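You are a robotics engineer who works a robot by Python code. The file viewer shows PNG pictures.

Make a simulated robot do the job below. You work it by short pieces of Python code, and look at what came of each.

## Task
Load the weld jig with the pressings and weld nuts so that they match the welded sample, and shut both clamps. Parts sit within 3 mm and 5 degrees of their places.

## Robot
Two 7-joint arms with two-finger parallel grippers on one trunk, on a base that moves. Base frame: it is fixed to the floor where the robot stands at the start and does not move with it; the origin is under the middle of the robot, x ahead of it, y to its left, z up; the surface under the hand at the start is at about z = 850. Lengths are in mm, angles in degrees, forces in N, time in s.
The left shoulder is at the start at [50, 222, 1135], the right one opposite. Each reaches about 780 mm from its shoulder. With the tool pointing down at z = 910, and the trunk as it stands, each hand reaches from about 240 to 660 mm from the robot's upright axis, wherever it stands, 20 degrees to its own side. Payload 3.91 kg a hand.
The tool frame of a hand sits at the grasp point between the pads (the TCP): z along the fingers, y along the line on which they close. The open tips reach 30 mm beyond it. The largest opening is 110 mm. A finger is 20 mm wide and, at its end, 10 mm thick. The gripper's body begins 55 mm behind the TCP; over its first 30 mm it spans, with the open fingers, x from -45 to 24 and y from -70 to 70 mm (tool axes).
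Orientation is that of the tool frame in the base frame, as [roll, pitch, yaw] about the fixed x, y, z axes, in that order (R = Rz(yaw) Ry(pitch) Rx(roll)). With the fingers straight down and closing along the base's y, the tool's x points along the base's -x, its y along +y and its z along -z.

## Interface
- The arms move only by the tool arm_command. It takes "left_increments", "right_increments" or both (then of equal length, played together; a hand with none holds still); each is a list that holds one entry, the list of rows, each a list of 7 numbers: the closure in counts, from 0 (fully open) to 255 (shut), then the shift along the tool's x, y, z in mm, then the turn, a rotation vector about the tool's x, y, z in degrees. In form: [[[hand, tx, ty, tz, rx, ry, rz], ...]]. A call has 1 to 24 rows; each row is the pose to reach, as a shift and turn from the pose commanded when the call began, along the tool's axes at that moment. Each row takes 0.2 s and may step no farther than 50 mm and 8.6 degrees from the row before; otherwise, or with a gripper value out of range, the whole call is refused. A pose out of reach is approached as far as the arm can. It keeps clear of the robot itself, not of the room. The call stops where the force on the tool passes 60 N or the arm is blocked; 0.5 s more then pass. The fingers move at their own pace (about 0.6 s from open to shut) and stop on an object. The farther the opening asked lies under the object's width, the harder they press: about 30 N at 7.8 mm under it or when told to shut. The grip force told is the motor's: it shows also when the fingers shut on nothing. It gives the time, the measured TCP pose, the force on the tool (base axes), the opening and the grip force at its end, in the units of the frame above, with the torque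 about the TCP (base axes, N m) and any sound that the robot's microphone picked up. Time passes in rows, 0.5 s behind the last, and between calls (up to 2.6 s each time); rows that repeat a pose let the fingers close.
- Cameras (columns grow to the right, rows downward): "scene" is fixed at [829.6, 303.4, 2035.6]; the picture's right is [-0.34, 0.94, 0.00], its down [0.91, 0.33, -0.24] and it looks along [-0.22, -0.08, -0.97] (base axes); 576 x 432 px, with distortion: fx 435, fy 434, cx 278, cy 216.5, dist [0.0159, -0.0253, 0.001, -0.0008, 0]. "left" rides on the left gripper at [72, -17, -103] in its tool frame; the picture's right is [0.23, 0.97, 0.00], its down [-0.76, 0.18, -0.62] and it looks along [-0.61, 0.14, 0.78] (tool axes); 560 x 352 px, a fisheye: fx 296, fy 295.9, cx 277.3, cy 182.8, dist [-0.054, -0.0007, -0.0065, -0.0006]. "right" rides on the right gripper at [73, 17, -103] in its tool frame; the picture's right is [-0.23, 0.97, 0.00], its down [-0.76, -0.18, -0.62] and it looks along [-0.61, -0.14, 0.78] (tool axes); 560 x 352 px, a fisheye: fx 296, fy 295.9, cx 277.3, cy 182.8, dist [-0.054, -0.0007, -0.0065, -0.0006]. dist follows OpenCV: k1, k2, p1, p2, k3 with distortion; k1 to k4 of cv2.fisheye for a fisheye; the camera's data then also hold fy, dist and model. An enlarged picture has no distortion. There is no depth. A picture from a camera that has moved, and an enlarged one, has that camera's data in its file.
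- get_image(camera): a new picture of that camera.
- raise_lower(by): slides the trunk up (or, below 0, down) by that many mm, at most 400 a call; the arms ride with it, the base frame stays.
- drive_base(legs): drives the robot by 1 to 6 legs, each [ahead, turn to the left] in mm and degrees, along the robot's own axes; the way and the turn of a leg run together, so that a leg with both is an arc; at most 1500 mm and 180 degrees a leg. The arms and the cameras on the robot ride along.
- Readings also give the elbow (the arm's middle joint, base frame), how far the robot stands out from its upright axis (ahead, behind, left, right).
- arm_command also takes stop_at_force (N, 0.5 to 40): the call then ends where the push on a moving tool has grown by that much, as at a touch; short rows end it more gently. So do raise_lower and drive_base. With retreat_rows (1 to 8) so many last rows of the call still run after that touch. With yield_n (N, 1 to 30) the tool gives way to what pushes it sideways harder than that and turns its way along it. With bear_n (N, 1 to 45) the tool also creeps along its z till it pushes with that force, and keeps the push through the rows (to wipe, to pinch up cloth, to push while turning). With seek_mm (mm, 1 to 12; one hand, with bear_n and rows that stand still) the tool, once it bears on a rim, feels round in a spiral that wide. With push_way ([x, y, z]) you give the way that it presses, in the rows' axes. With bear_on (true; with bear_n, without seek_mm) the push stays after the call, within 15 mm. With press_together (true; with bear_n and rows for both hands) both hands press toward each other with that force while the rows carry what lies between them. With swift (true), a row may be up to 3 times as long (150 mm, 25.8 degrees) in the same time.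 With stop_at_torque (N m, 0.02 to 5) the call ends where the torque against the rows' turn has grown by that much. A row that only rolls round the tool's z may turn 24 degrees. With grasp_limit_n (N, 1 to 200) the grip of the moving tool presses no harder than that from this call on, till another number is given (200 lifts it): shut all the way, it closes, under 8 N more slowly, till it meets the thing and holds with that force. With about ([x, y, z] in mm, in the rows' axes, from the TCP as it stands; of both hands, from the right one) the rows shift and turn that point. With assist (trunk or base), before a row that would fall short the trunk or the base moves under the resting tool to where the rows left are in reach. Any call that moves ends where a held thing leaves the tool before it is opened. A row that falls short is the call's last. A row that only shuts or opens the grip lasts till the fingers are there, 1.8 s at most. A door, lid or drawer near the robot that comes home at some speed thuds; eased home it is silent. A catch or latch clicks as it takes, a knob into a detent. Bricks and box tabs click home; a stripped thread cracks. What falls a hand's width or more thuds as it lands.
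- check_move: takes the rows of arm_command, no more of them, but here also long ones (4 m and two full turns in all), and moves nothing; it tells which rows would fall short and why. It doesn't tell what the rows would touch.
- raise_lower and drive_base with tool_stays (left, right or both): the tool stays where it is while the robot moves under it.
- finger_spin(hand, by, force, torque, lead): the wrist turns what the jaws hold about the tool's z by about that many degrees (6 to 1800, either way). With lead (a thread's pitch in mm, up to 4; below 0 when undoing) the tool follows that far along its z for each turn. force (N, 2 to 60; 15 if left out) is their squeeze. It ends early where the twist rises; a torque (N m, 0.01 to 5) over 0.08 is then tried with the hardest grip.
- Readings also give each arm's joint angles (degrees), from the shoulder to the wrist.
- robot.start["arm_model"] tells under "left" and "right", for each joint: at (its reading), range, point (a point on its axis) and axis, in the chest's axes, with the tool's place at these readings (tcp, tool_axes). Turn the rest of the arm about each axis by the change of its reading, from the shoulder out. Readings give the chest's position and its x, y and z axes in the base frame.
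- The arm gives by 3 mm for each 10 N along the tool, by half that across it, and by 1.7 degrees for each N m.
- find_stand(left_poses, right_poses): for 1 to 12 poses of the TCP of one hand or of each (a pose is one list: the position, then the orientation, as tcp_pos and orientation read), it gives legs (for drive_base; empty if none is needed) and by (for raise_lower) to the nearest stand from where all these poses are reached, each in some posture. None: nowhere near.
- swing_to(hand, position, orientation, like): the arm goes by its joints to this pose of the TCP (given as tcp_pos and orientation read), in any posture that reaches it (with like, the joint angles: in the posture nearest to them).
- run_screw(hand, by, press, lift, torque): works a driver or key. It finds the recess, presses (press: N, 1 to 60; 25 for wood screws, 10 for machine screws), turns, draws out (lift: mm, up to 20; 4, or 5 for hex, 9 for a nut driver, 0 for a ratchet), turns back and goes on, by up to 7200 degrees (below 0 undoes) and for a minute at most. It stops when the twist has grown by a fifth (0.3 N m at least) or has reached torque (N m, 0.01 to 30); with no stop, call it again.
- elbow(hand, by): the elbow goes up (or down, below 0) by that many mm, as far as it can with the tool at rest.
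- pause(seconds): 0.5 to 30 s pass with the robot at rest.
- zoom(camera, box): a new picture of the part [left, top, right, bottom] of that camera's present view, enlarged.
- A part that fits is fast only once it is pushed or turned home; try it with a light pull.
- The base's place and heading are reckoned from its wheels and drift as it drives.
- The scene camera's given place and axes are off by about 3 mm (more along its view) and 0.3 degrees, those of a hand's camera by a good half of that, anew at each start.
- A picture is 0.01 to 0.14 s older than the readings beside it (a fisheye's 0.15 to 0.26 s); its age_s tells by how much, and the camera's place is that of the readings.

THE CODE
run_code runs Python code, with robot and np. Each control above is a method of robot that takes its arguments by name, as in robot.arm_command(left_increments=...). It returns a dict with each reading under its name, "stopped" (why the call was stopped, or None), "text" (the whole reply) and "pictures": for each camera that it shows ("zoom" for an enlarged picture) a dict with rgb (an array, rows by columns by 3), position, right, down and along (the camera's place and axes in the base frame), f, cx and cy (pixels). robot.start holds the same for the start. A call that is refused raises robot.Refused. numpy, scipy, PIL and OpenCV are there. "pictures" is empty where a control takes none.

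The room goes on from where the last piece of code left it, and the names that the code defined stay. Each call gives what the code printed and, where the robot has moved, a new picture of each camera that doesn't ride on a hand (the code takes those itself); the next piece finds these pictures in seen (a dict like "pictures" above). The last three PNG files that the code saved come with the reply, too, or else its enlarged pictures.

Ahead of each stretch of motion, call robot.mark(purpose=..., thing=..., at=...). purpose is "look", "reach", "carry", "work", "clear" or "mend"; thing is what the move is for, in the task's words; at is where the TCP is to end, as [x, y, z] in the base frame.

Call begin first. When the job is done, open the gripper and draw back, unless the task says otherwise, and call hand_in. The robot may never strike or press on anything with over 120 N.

Request:
begin()

```text
The code runs in /workdir/runs/start0.
time: 0.0
left_tcp_pos: [295.5, 275.1, 1147.2]
left_orientation: [-179.9, -0.1, 180.0]
left_force: [0.0, 0.0, 0.4]
left_torque: [0.0, 0.0, 0.02]
left_gripper_width: 110.1
left_grasp_force: 0.1
left_joint angles: [-3.9, 123.8, 33.5, 121.1, -46.8, 93.2, -136.1]
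left_elbow: [80.6, 461.5, 1308.5]
right_tcp_pos: [401.9, -18.4, 1166.9]
right_orientation: [-179.9, -0.1, -180.0]
right_force: [-0.2, -0.9, -0.7]
right_torque: [-0.01, -0.01, 0.02]
right_gripper_width: 110.1
right_grasp_force: 0.1
right_joint angles: [109.4, 13.0, -72.5, 83.5, -72.2, 112.9, -102.9]
right_elbow: [327.1, -271.2, 1238.9]
trunk travel left (down, up): [-377.0, 105.0]
robot x, y, heading: [2.4, 1.6, -0.1]
stands out: [448.0, 293.0, 538.0, 337.0]
chest position: [0.8, 0.6, 1134.8]
chest axes: [[1.0, 0.0, 0.0], [0.0, 1.0, 0.0], [0.0, 0.0, 1.0]]
at 0 s; pictures: scene
```

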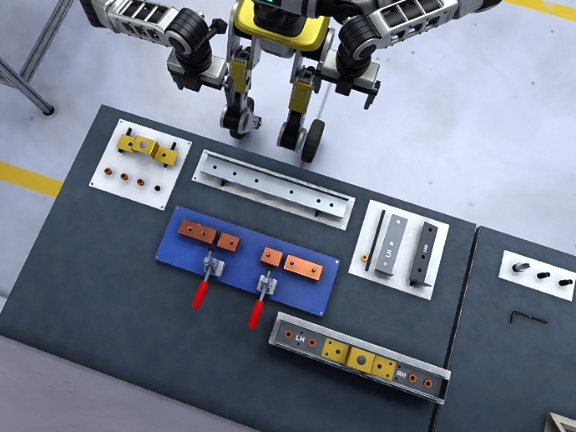

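```python
from PIL import Image
print(robot.start.keys())
def Z(cam,box,name):
    r=robot.zoom(camera=cam,box=box)
    p=r['pictures']['zoom']
    Image.fromarray(p['rgb']).save(name+'.png')
    print(name,p['rgb'].shape,{k:v for k,v in p.items() if k!='rgb'})
    return p
zs=Z('scene',[260,290,460,420],'sample')
zj=Z('scene',[150,195,350,340],'jig')
zl=Z('scene',[80,110,200,215],'trayR')
```

```text
dict_keys(['stopped', 'text', 'time', 'left_tcp_pos', 'left_orientation', 'left_force', 'left_torque', 'left_gripper_width', 'left_grasp_force', 'left_joint angles', 'left_elbow', 'right_tcp_pos', 'right_orientation', 'right_force', 'right_torque', 'right_gripper_width', 'right_grasp_force', 'right_joint angles', 'right_elbow', 'trunk travel left (down, up)', 'robot x, y, heading', 'stands out', 'chest position', 'chest axes', 'pictures', 'arm_model'])
sample (435, 576, 3) {'position': array([ 829.6,  303.4, 2035.6]), 'right': array([-0.3411,  0.94  ,  0.    ]), 'down': array([ 0.9132,  0.3314, -0.237 ]), 'along': array([-0.2228, -0.0809, -0.9715]), 'f': 1254.1, 'cx': 51.8, 'cy': -181.5, 'age_s': 0.035}
jig (435, 576, 3) {'position': array([ 829.6,  303.4, 2035.6]), 'right': array([-0.3411,  0.94  ,  0.    ]), 'down': array([ 0.9132,  0.3314, -0.237 ]), 'along': array([-0.2228, -0.0809, -0.9715]), 'f': 1254.1, 'cx': 368.2, 'cy': 70.6, 'age_s': 0.035}
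trayR (435, 576, 3) {'position': array([ 829.6,  303.4, 2035.6]), 'right': array([-0.3411,  0.94  ,  0.    ]), 'down': array([ 0.9132,  0.3314, -0.237 ]), 'along': array([-0.2228, -0.0809, -0.9715]), 'f': 1800.4, 'cx': 857.5, 'cy': 441.3, 'age_s': 0.035}
at 0 s; pictures: sample.png, jig.png, trayR.png
```

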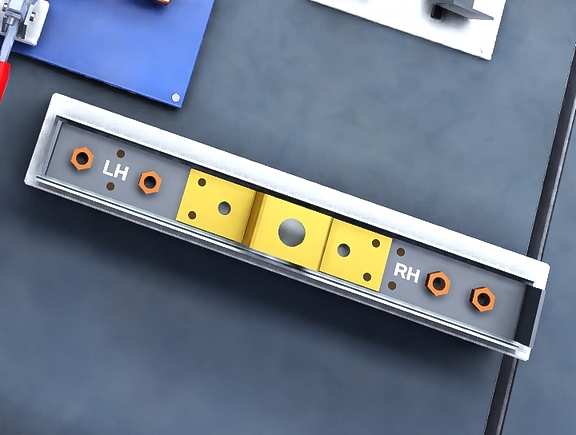

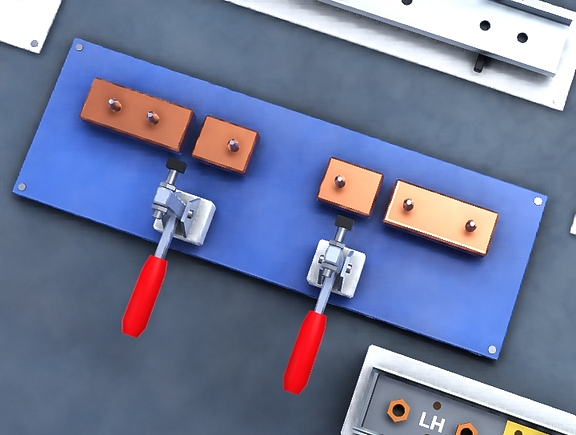

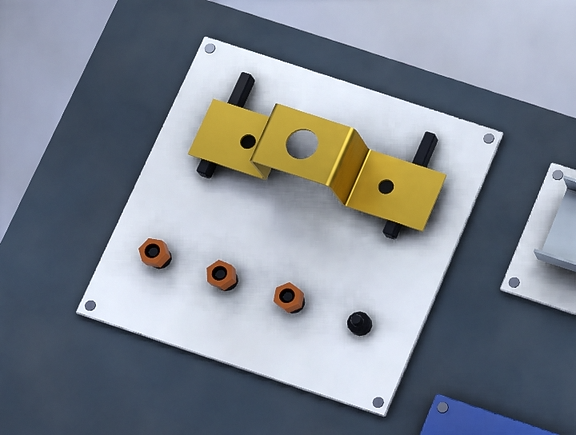

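```python
zc=Z('scene',[185,130,365,250],'chan')
zb=Z('scene',[340,190,460,305],'trayL')
zt=Z('scene',[470,230,576,340],'tools')
```

```text
chan (435, 576, 3) {'position': array([ 829.6,  303.4, 2035.6]), 'right': array([-0.3411,  0.94  ,  0.    ]), 'down': array([ 0.9132,  0.3314, -0.237 ]), 'along': array([-0.2228, -0.0809, -0.9715]), 'f': 1393.0, 'cx': 297.3, 'cy': 302.5, 'age_s': 0.035}
trayL (435, 576, 3) {'position': array([ 829.6,  303.4, 2035.6]), 'right': array([-0.3411,  0.94  ,  0.    ]), 'down': array([ 0.9132,  0.3314, -0.237 ]), 'along': array([-0.2228, -0.0809, -0.9715]), 'f': 1643.9, 'cx': -172.8, 'cy': 100.5, 'age_s': 0.035}
tools (435, 576, 3) {'position': array([ 829.6,  303.4, 2035.6]), 'right': array([-0.3411,  0.94  ,  0.    ]), 'down': array([ 0.9132,  0.3314, -0.237 ]), 'along': array([-0.2228, -0.0809, -0.9715]), 'f': 1718.6, 'cx': -610.1, 'cy': -52.8, 'age_s': 0.035}
at 0 s; pictures: chan.png, trayL.png, tools.png
```

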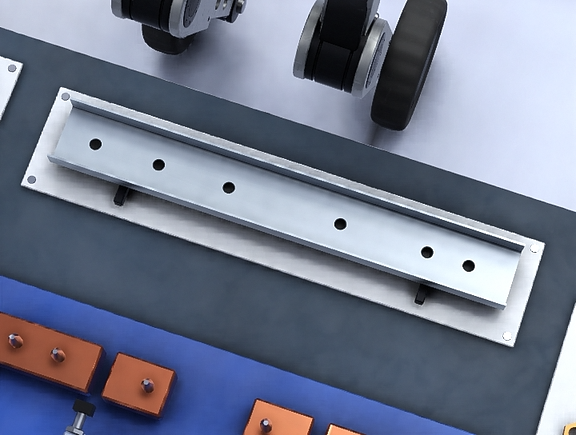

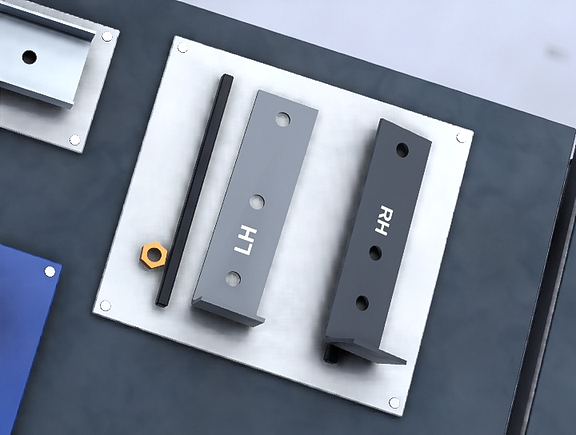

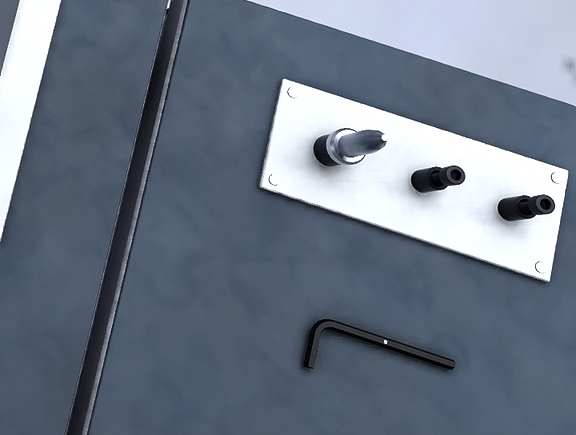

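```python
def G(cam,name=None,scale=2):
    r=robot.get_image(camera=cam)
    p=r['pictures'][cam]
    im=Image.fromarray(p['rgb'])
    im.resize((im.width*scale,im.height*scale),Image.LANCZOS).save((name or cam)+'.png')
    print(cam,{k:v for k,v in p.items() if k!='rgb'})
    return p
gl=G('left');gr=G('right');gs=G('scene')
print(robot.start['arm_model'])
```

```text
left {'position': array([ 223.1,  257.5, 1252. ]), 'right': array([-2.268e-01,  9.739e-01,  7.000e-04]), 'down': array([0.7623, 0.1771, 0.6226]), 'along': array([ 0.6062,  0.1418, -0.7826]), 'f': 296.0, 'cx': 277.3, 'cy': 182.8, 'fy': 295.9, 'dist': array([-0.054 , -0.0007, -0.0065, -0.0006]), 'model': 'fisheye', 'age_s': 0.23}
right {'position': array([ 330. ,   -2.6, 1269.7]), 'right': array([0.2259, 0.9741, 0.    ]), 'down': array([ 0.7611, -0.1765,  0.6242]), 'along': array([ 0.6081, -0.1409, -0.7813]), 'f': 296.0, 'cx': 277.3, 'cy': 182.8, 'fy': 295.9, 'dist': array([-0.054 , -0.0007, -0.0065, -0.0006]), 'model': 'fisheye', 'age_s': 0.242}
scene {'position': array([ 829.6,  303.4, 2035.6]), 'right': array([-0.3411,  0.94  ,  0.    ]), 'down': array([ 0.9132,  0.3314, -0.237 ]), 'along': array([-0.2228, -0.0809, -0.9715]), 'f': 435.0, 'cx': 278.0, 'cy': 216.5, 'fy': 434.0, 'dist': array([ 0.0159, -0.0253,  0.001 , -0.0008,  0.    ]), 'model': 'radial', 'age_s': 0.035}
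{'left': {'at': [-3.89, 123.82, 33.49, 121.13, -46.85, 93.2, -136.09], 'range': [[-66.0, 170.0], [-23.0, 147.0], [-147.0, 147.0], [2.0, 144.0], [-164.0, 164.0], [-115.0, 115.0], [-172.0, 172.0]], 'point': [[50.0, 157.8, 0.0], [50.0, 222.2, 0.0], [53.4, 296.4, 49.6], [78.5, 463.3, 173.3], [154.4, 410.6, 192.1], [295.3, 275.0, 203.0], [295.3, 275.0, 148.0]], 'axis': [[0.0, -1.0, 0.0], [0.9977, 0.0, -0.0679], [-0.0378, -0.8308, -0.5553], [0.5034, 0.4642, -0.7288], [-0.7194, 0.6923, -0.056], [0.6935, 0.7205, -0.0005], [0.0003, 0.0005, 1.0]], 'slides': [False, False, False, False, False, False, False], 'tcp': [295.2, 274.9, 13.0], 'tool_axes': [[-1.0, 0.0, 0.0003], [0.0, 1.0, -0.0005], [-0.0003, -0.0005, -1.0]]}, 'right': {'at': [109.41, 13.01, -72.48, 83.54, -72.18, 112.89, -102.91], 'range': [[-66.0, 170.0], [-23.0, 147.0], [-147.0, 147.0], [2.0, 144.0], [-164.0, 164.0], [-115.0, 115.0], [-172.0, 172.0]], 'point': [[50.0, -157.8, 0.0], [50.0, -222.2, 0.0], [132.0, -242.3, 28.9], [325.5, -270.7, 103.5], [362.5, -194.5, 145.0], [402.7, -18.6, 221.2], [402.7, -18.6, 166.2]], 'axis': [[0.0, -1.0, 0.0], [0.3323, 0.0, -0.9432], [0.9189, -0.2252, 0.3238], [-0.3808, -0.2932, 0.8769], [0.2052, 0.8979, 0.3894], [-0.9749, 0.2228, 0.0], [0.0001, 0.0004, -1.0]], 'slides': [False, False, False, False, False, False, False], 'tcp': [402.7, -18.5, 31.2], 'tool_axes': [[-1.0, -0.0007, -0.0001], [-0.0007, 1.0, 0.0004], [0.0001, 0.0004, -1.0]]}}
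at 0 s; pictures: left.png, right.png, scene.png
```

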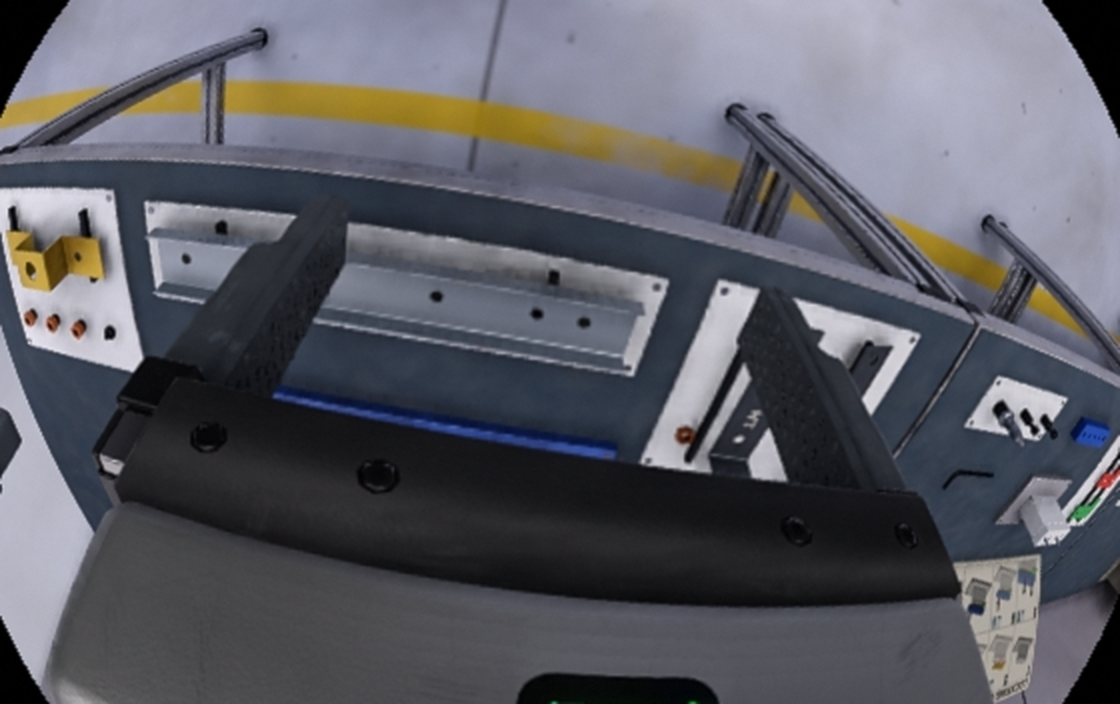

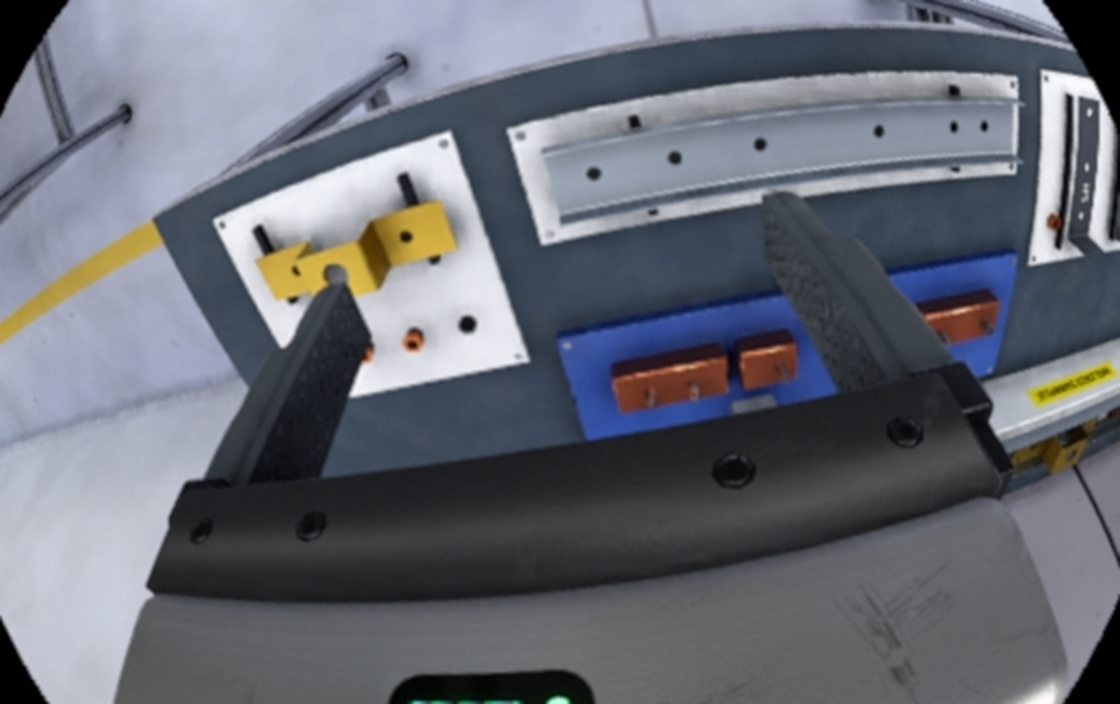

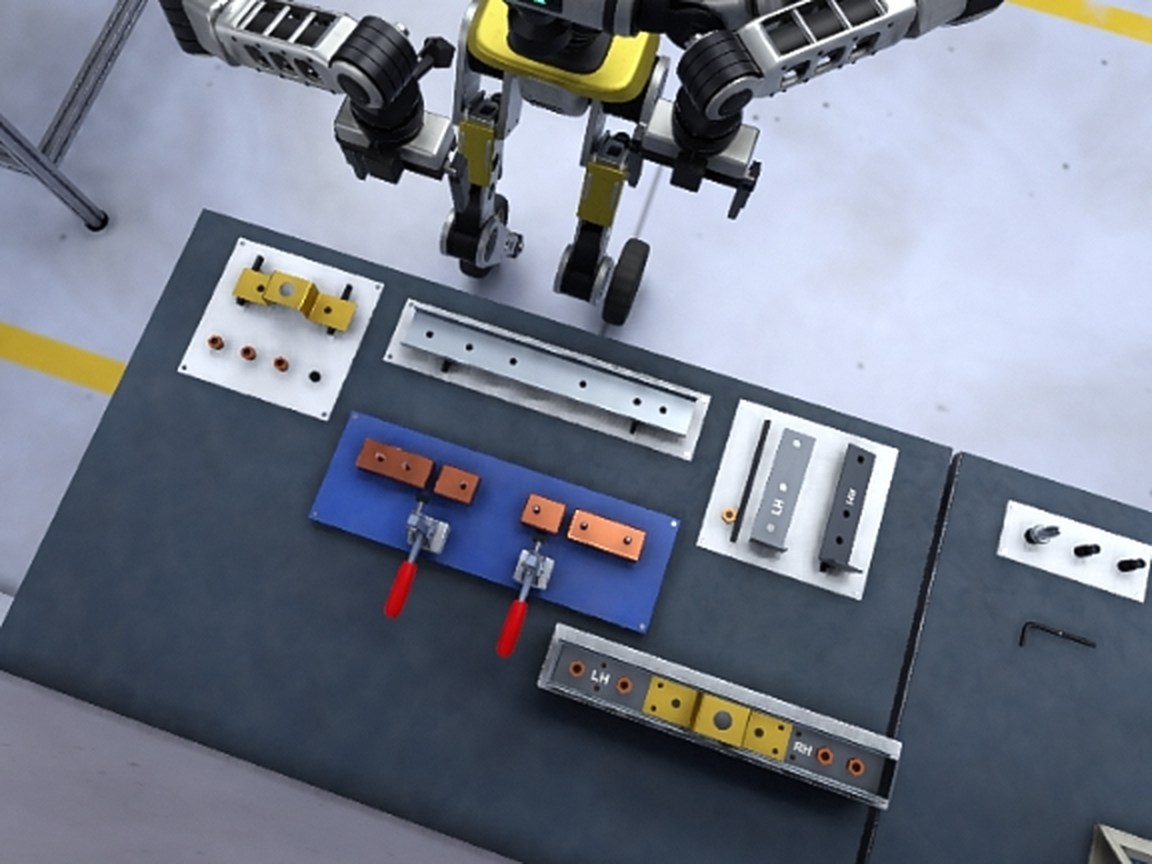

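```python
import cv2
from scipy.spatial.transform import Rotation as Rot
def axes(p):
    M=np.array([p['right'],p['down'],p['along']],float)
    U,_,V=np.linalg.svd(M); return U@V
def ray(p,u,v):
    M=axes(p)
    K=np.array([[p['f'],0,p['cx']],[0,p.get('fy',p['f']),p['cy']],[0,0,1]])
    pt=np.array([[[u,v]]],float)
    if p.get('model')=='fisheye': n=cv2.fisheye.undistortPoints(pt,K,np.array(p['dist']))[0,0]
    elif p.get('model')=='radial': n=cv2.undistortPoints(pt,K,np.array(p['dist']))[0,0]
    else: n=[(u-K[0,2])/K[0,0],(v-K[1,2])/K[1,1]]
    d=M.T@np.array([n[0],n[1],1.]); return np.array(p['position'],float),d/np.linalg.norm(d)
def onz(p,u,v,z):
    o,d=ray(p,u,v); return o+d*(z-o[2])/d[2]
def proj(p,X):
    M=axes(p); c=M@(np.array(X,float)-p['position'])
    K=np.array([[p['f'],0,p['cx']],[0,p.get('fy',p['f']),p['cy']],[0,0,1]])
    if p.get('model')=='fisheye': return cv2.fisheye.projectPoints(c.reshape(1,1,3),np.zeros(3),np.zeros(3),K,np.array(p['dist']))[0].ravel()
    d=np.array(p['dist']) if p.get('model')=='radial' else np.zeros(5)
    return cv2.projectPoints(c.reshape(1,1,3),np.zeros(3),np.zeros(3),K,d)[0].ravel()
def tri(*obs):
    A=np.zeros((3,3));b=np.zeros(3);rs=[]
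    for p,u,v in obs:
        o,d=ray(p,u,v);P=np.eye(3)-np.outer(d,d);A+=P;b+=P@o;rs.append((o,P))
    X=np.linalg.solve(A,b)
    return X,[round(float(np.linalg.norm(P@(X-o))),1) for o,P in rs]
def Z(cam,box,name,scale=2):
    r=robot.zoom(camera=cam,box=[int(round(b)) for b in box])
    p=r['pictures']['zoom']
    im=Image.fromarray(p['rgb'])
    if name: im.resize((im.width*scale,im.height*scale),Image.BICUBIC).save(name+'.png')
    return p
np.set_printoptions(precision=1,suppress=True)
zb1=Z('scene',[352,208,452,292],'br')
zk1=Z('scene',[165,235,261,315],'clampR')
zk2=Z('scene',[220,255,316,335],'clampL')
```

```text
at 0 s; pictures: br.png, clampR.png, clampL.png
```

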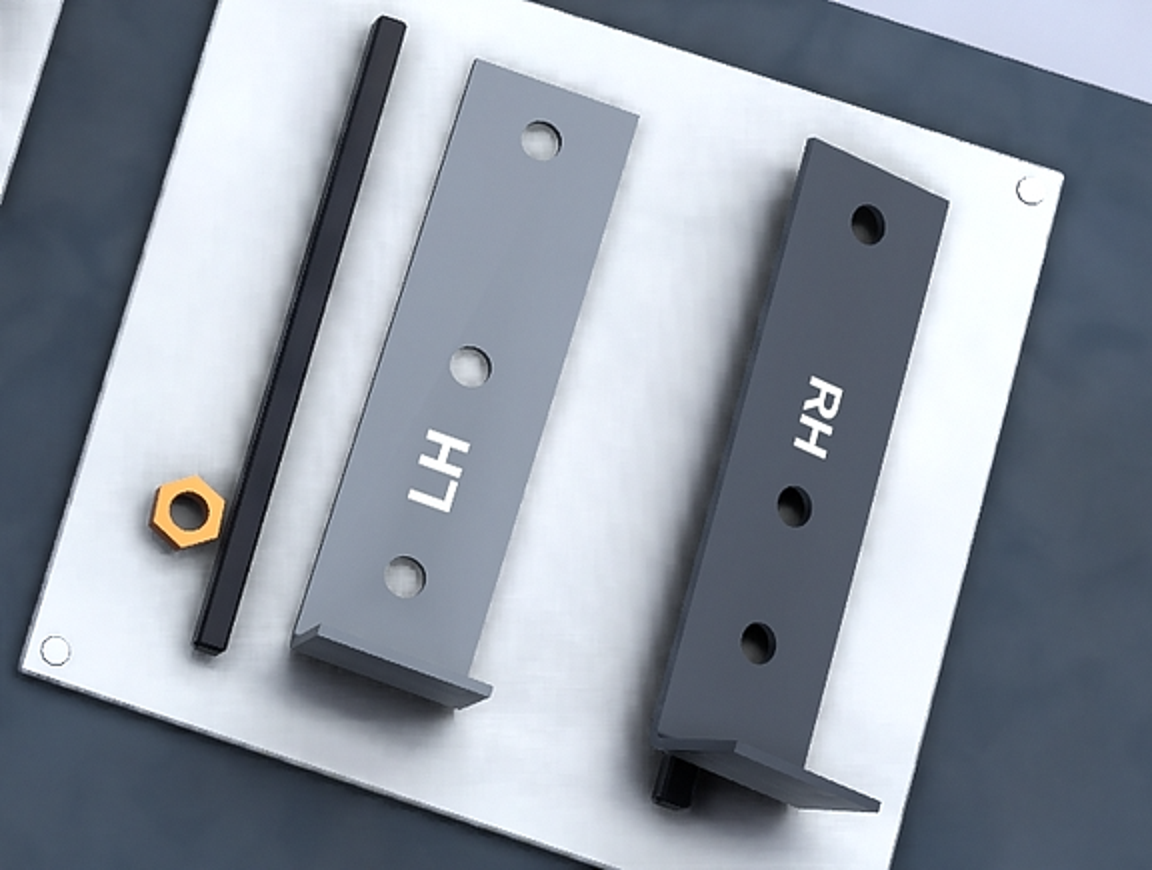

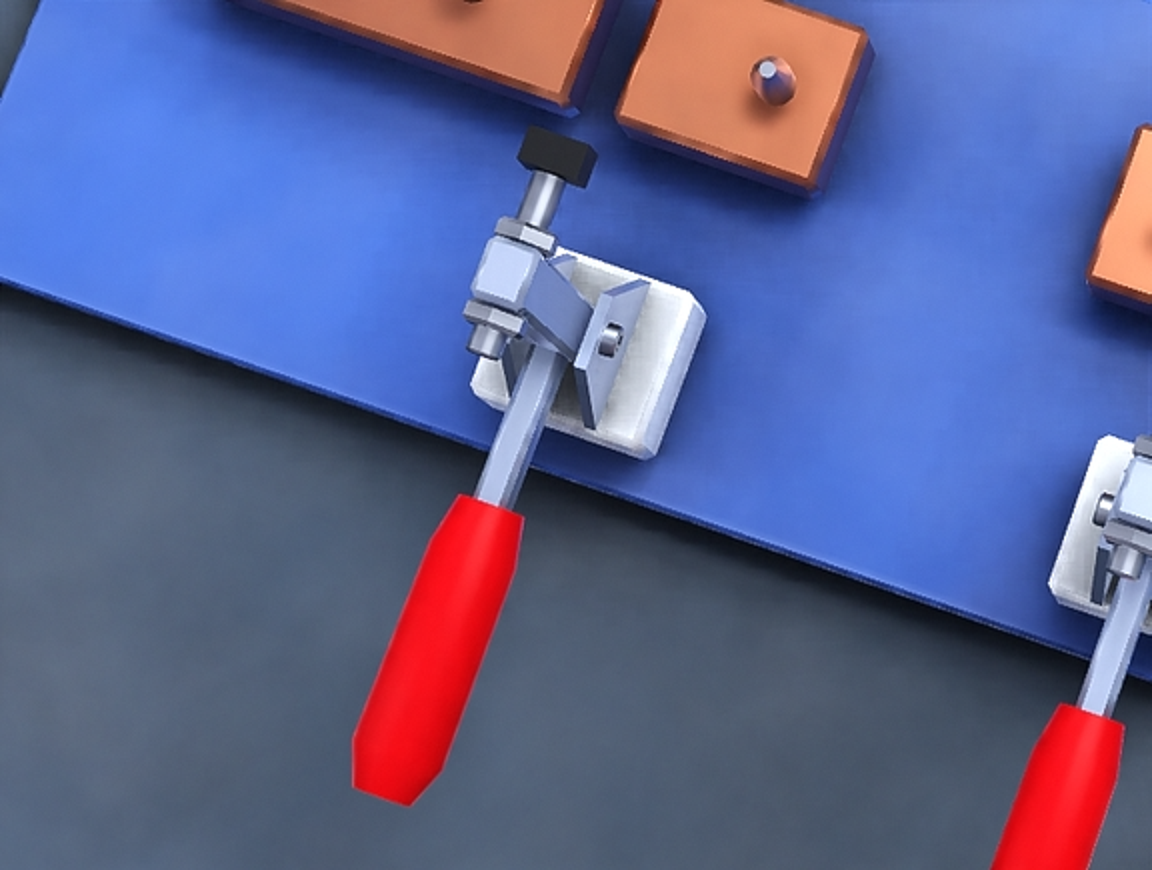

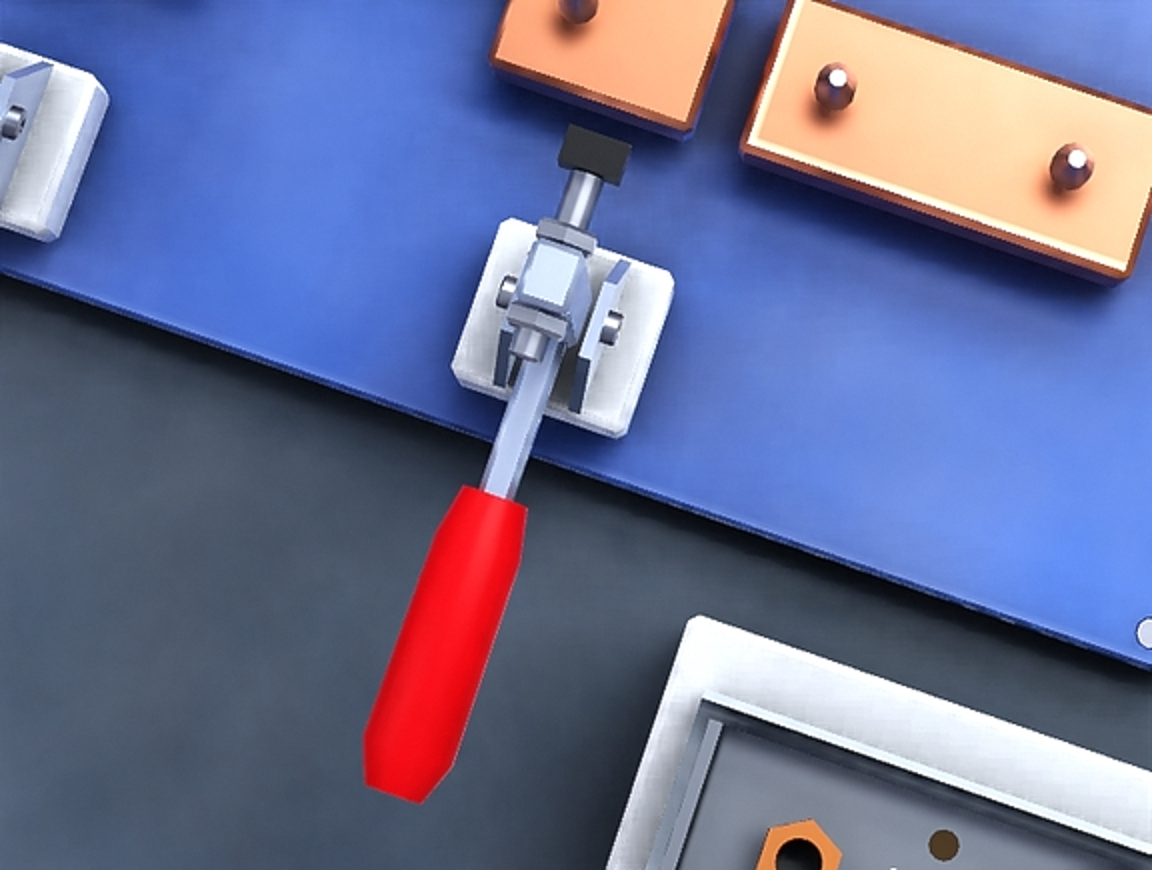

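```python
zs1=Z('scene',[265,300,365,375],'s1')
zs2=Z('scene',[355,335,455,410],'s2')
zh=Z('scene',[95,125,191,197],'hat')
```

```text
at 0 s; pictures: s1.png, s2.png, hat.png
```

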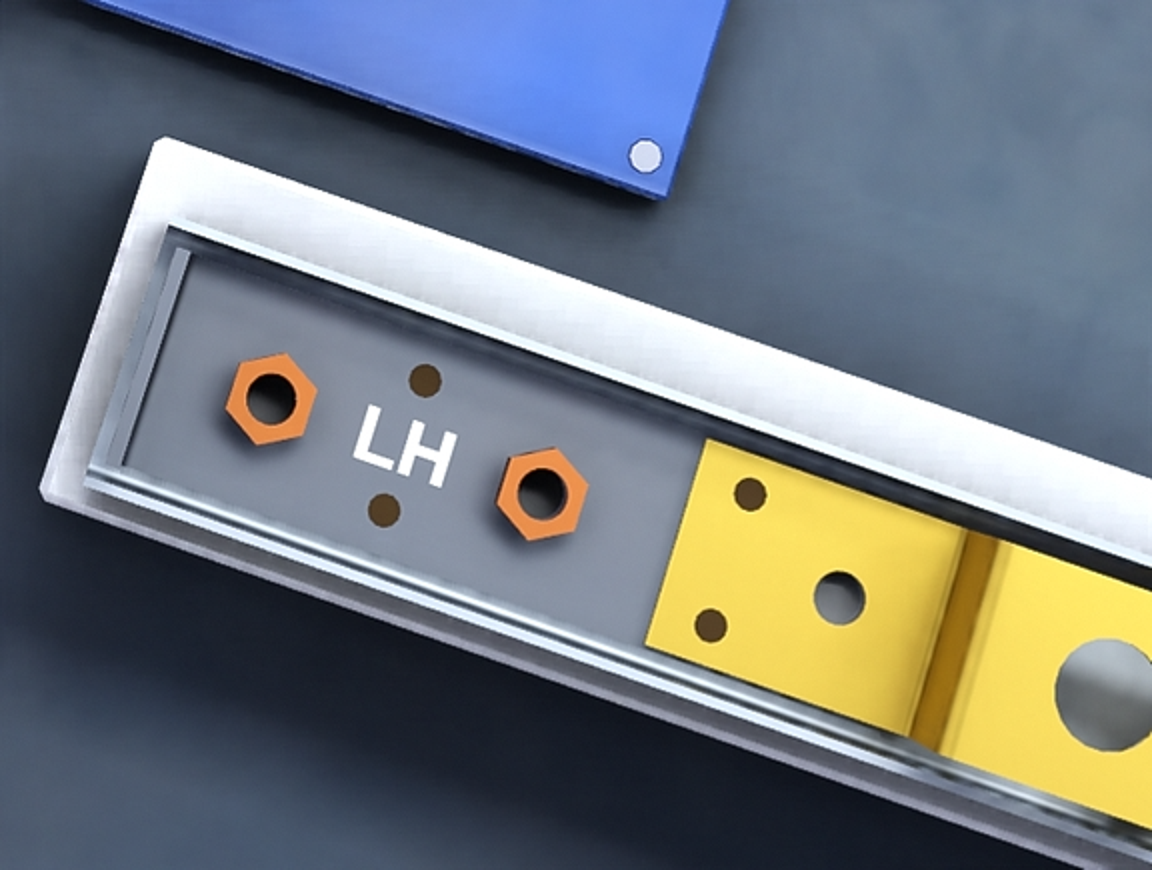

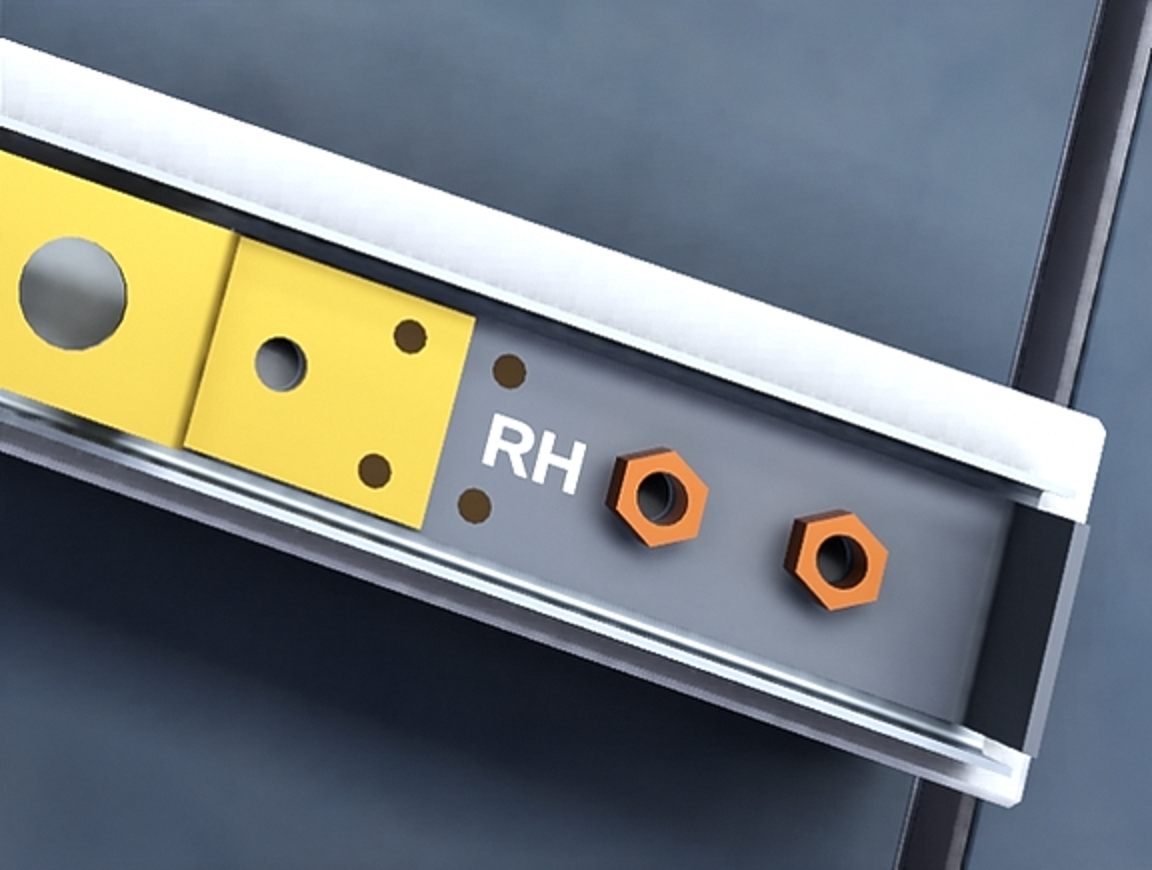

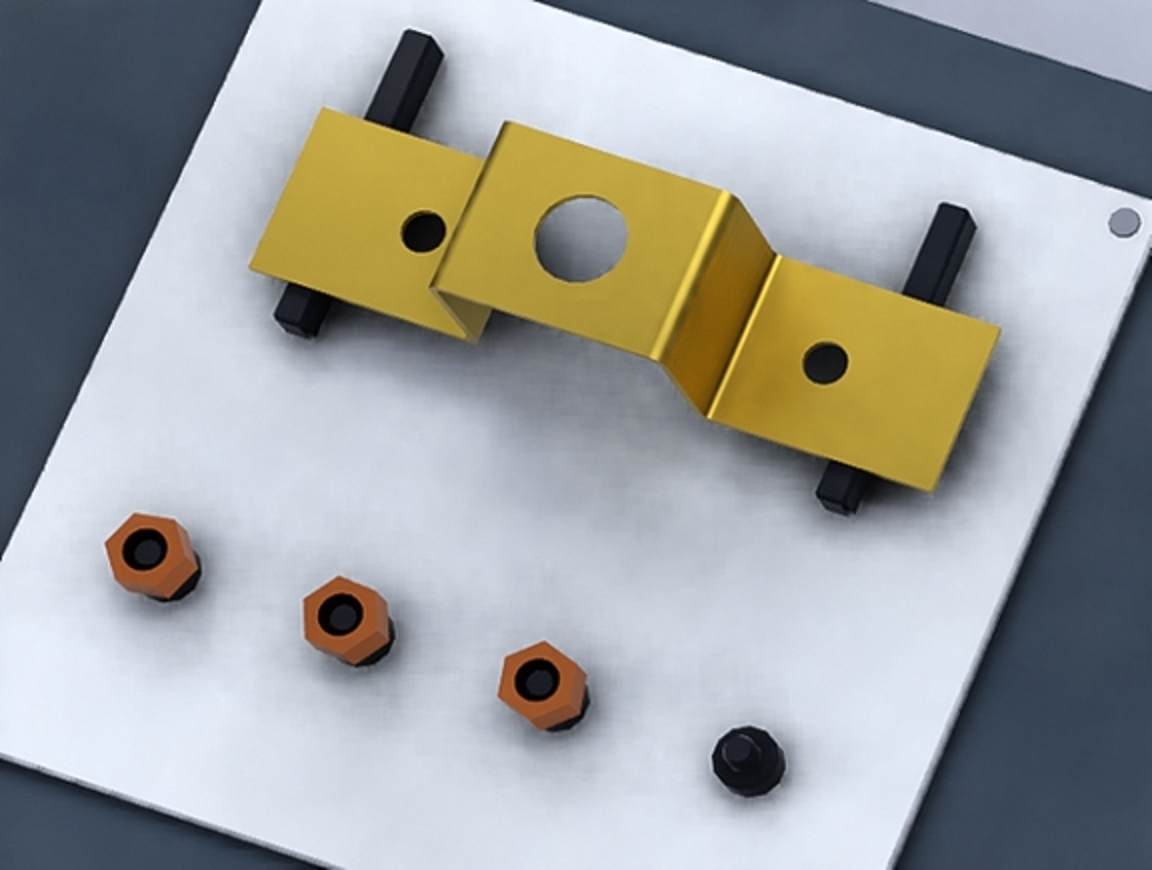

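```python
rh=Z('right',[105,60,275,200],'rh')
rj=Z('right',[275,120,515,230],'rj')
rc=Z('right',[250,20,560,140],'rc')
print(rh['rgb'].shape,{k:v for k,v in rh.items() if k!='rgb'})
```

```text
(560, 560, 3) {'position': array([ 330. ,   -2.6, 1269.7]), 'right': array([0.2, 1. , 0. ]), 'down': array([ 0.8, -0.2,  0.6]), 'along': array([ 0.6, -0.1, -0.8]), 'f': 765.3, 'cx': 565.9, 'cy': 455.6, 'age_s': 0.242}
at 0 s; pictures: rh.png, rj.png, rc.png
```

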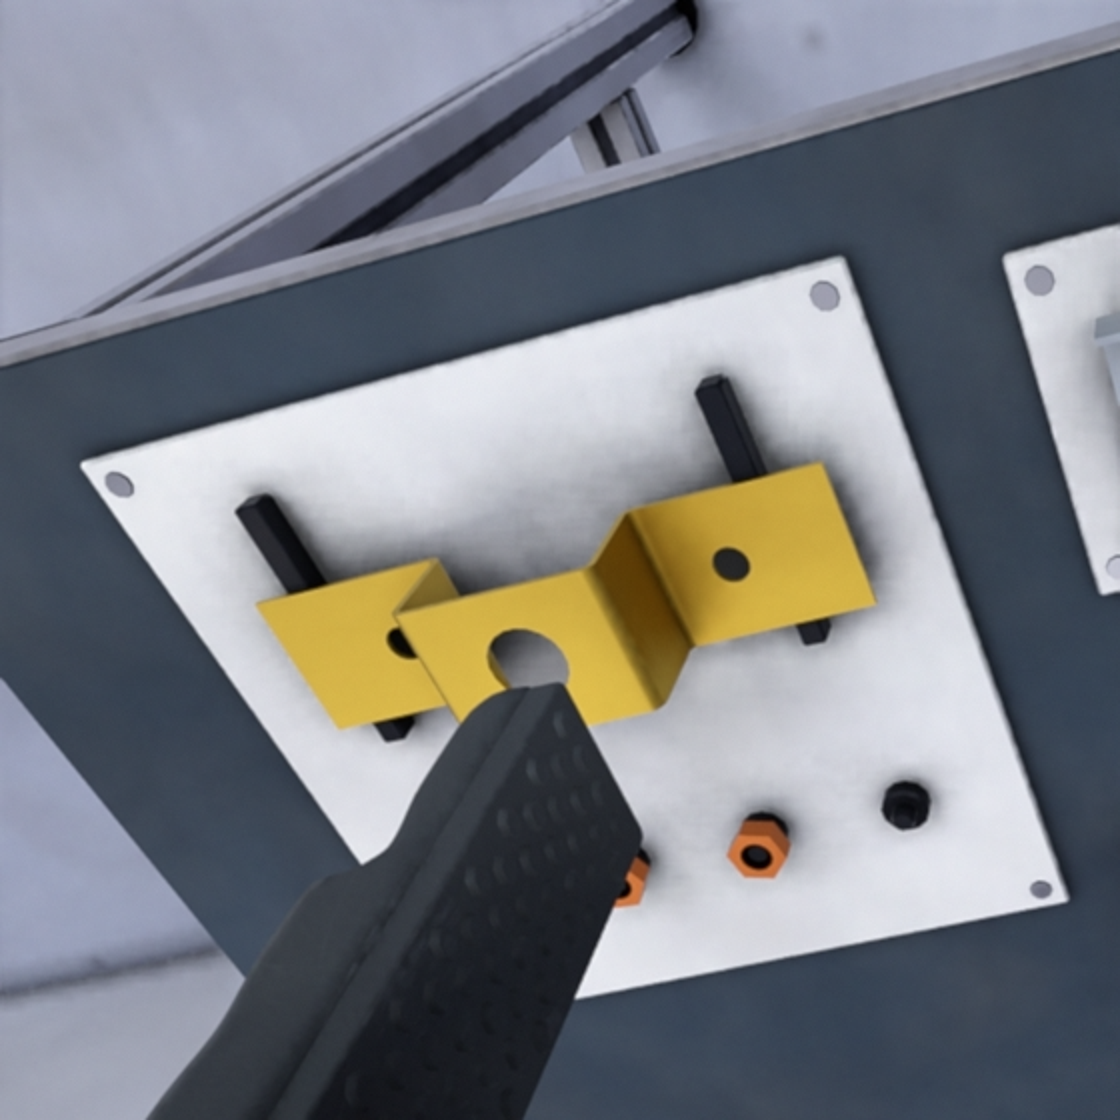

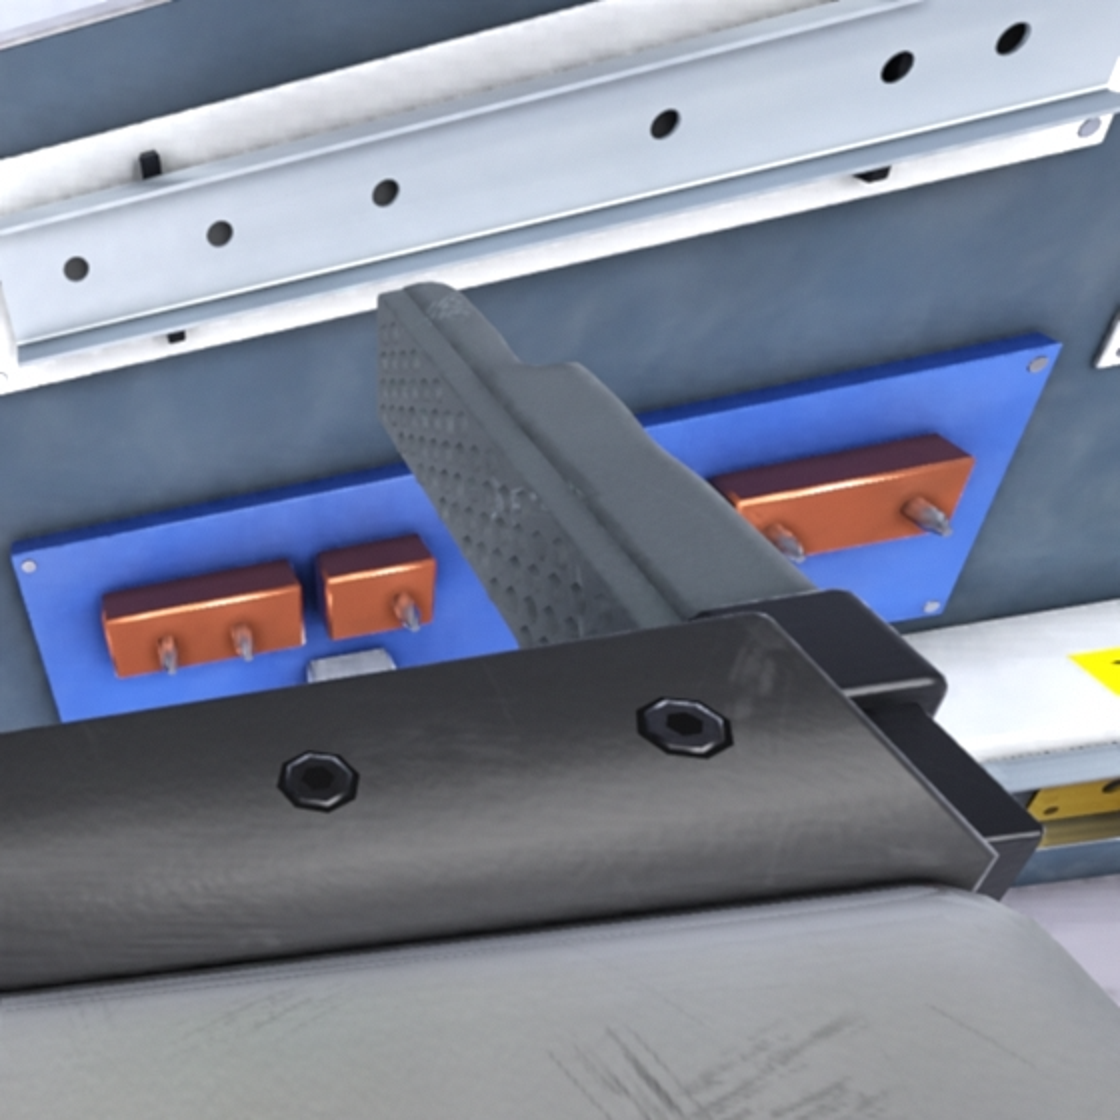

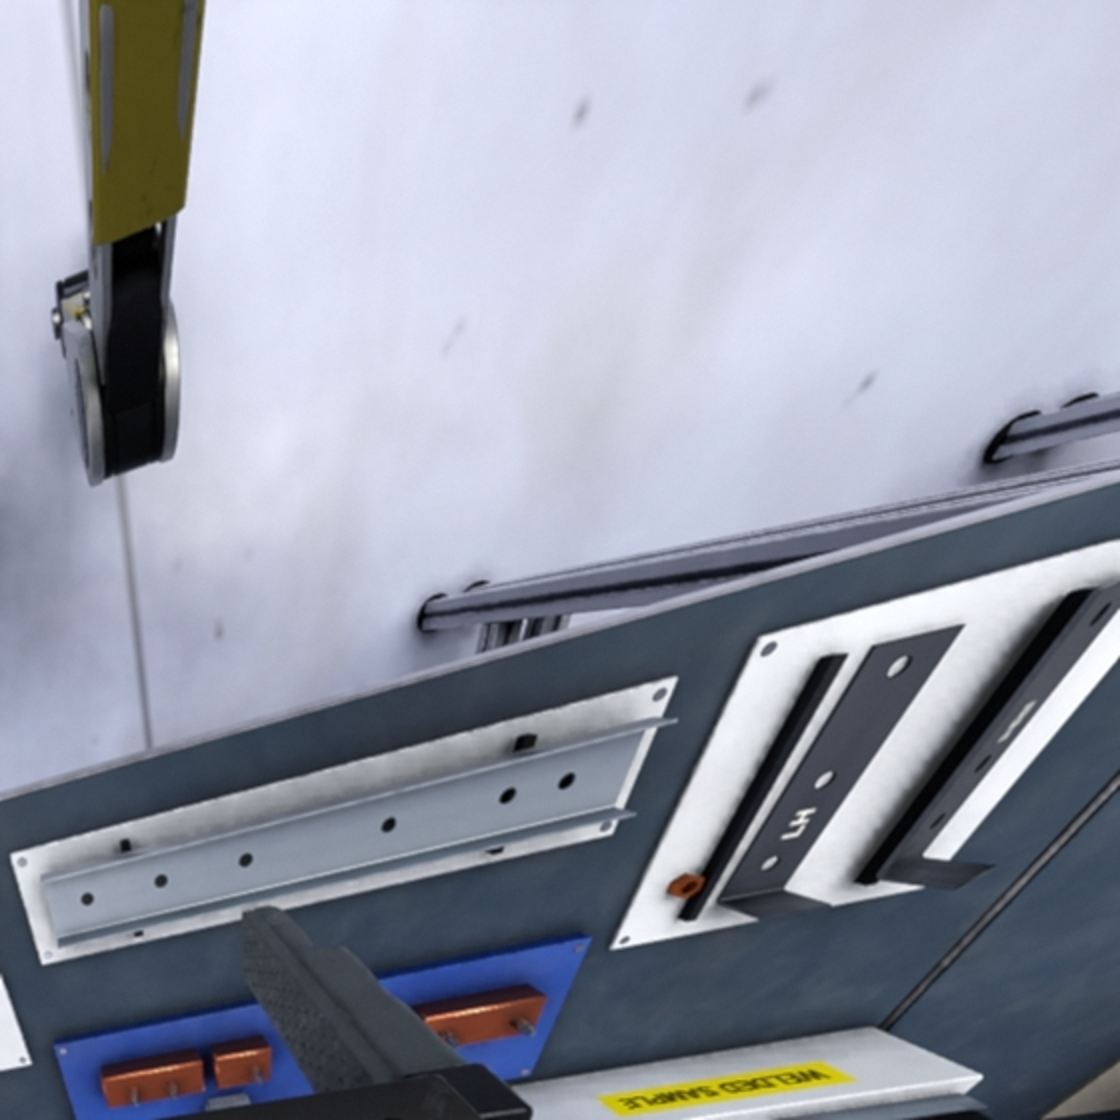

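```python
lb=Z('left',[315,130,465,250],'lb')
lc=Z('left',[180,110,345,200],'lc')
zp1=Z('scene',[160,200,256,272],None); zp2=Z('scene',[245,230,345,305],None)
Image.fromarray(np.vstack([zp1['rgb'],zp2['rgb']])).resize((1152,1740),Image.BICUBIC).save('pins.png')
```

```text
at 0 s; pictures: lb.png, lc.png, pins.png
```

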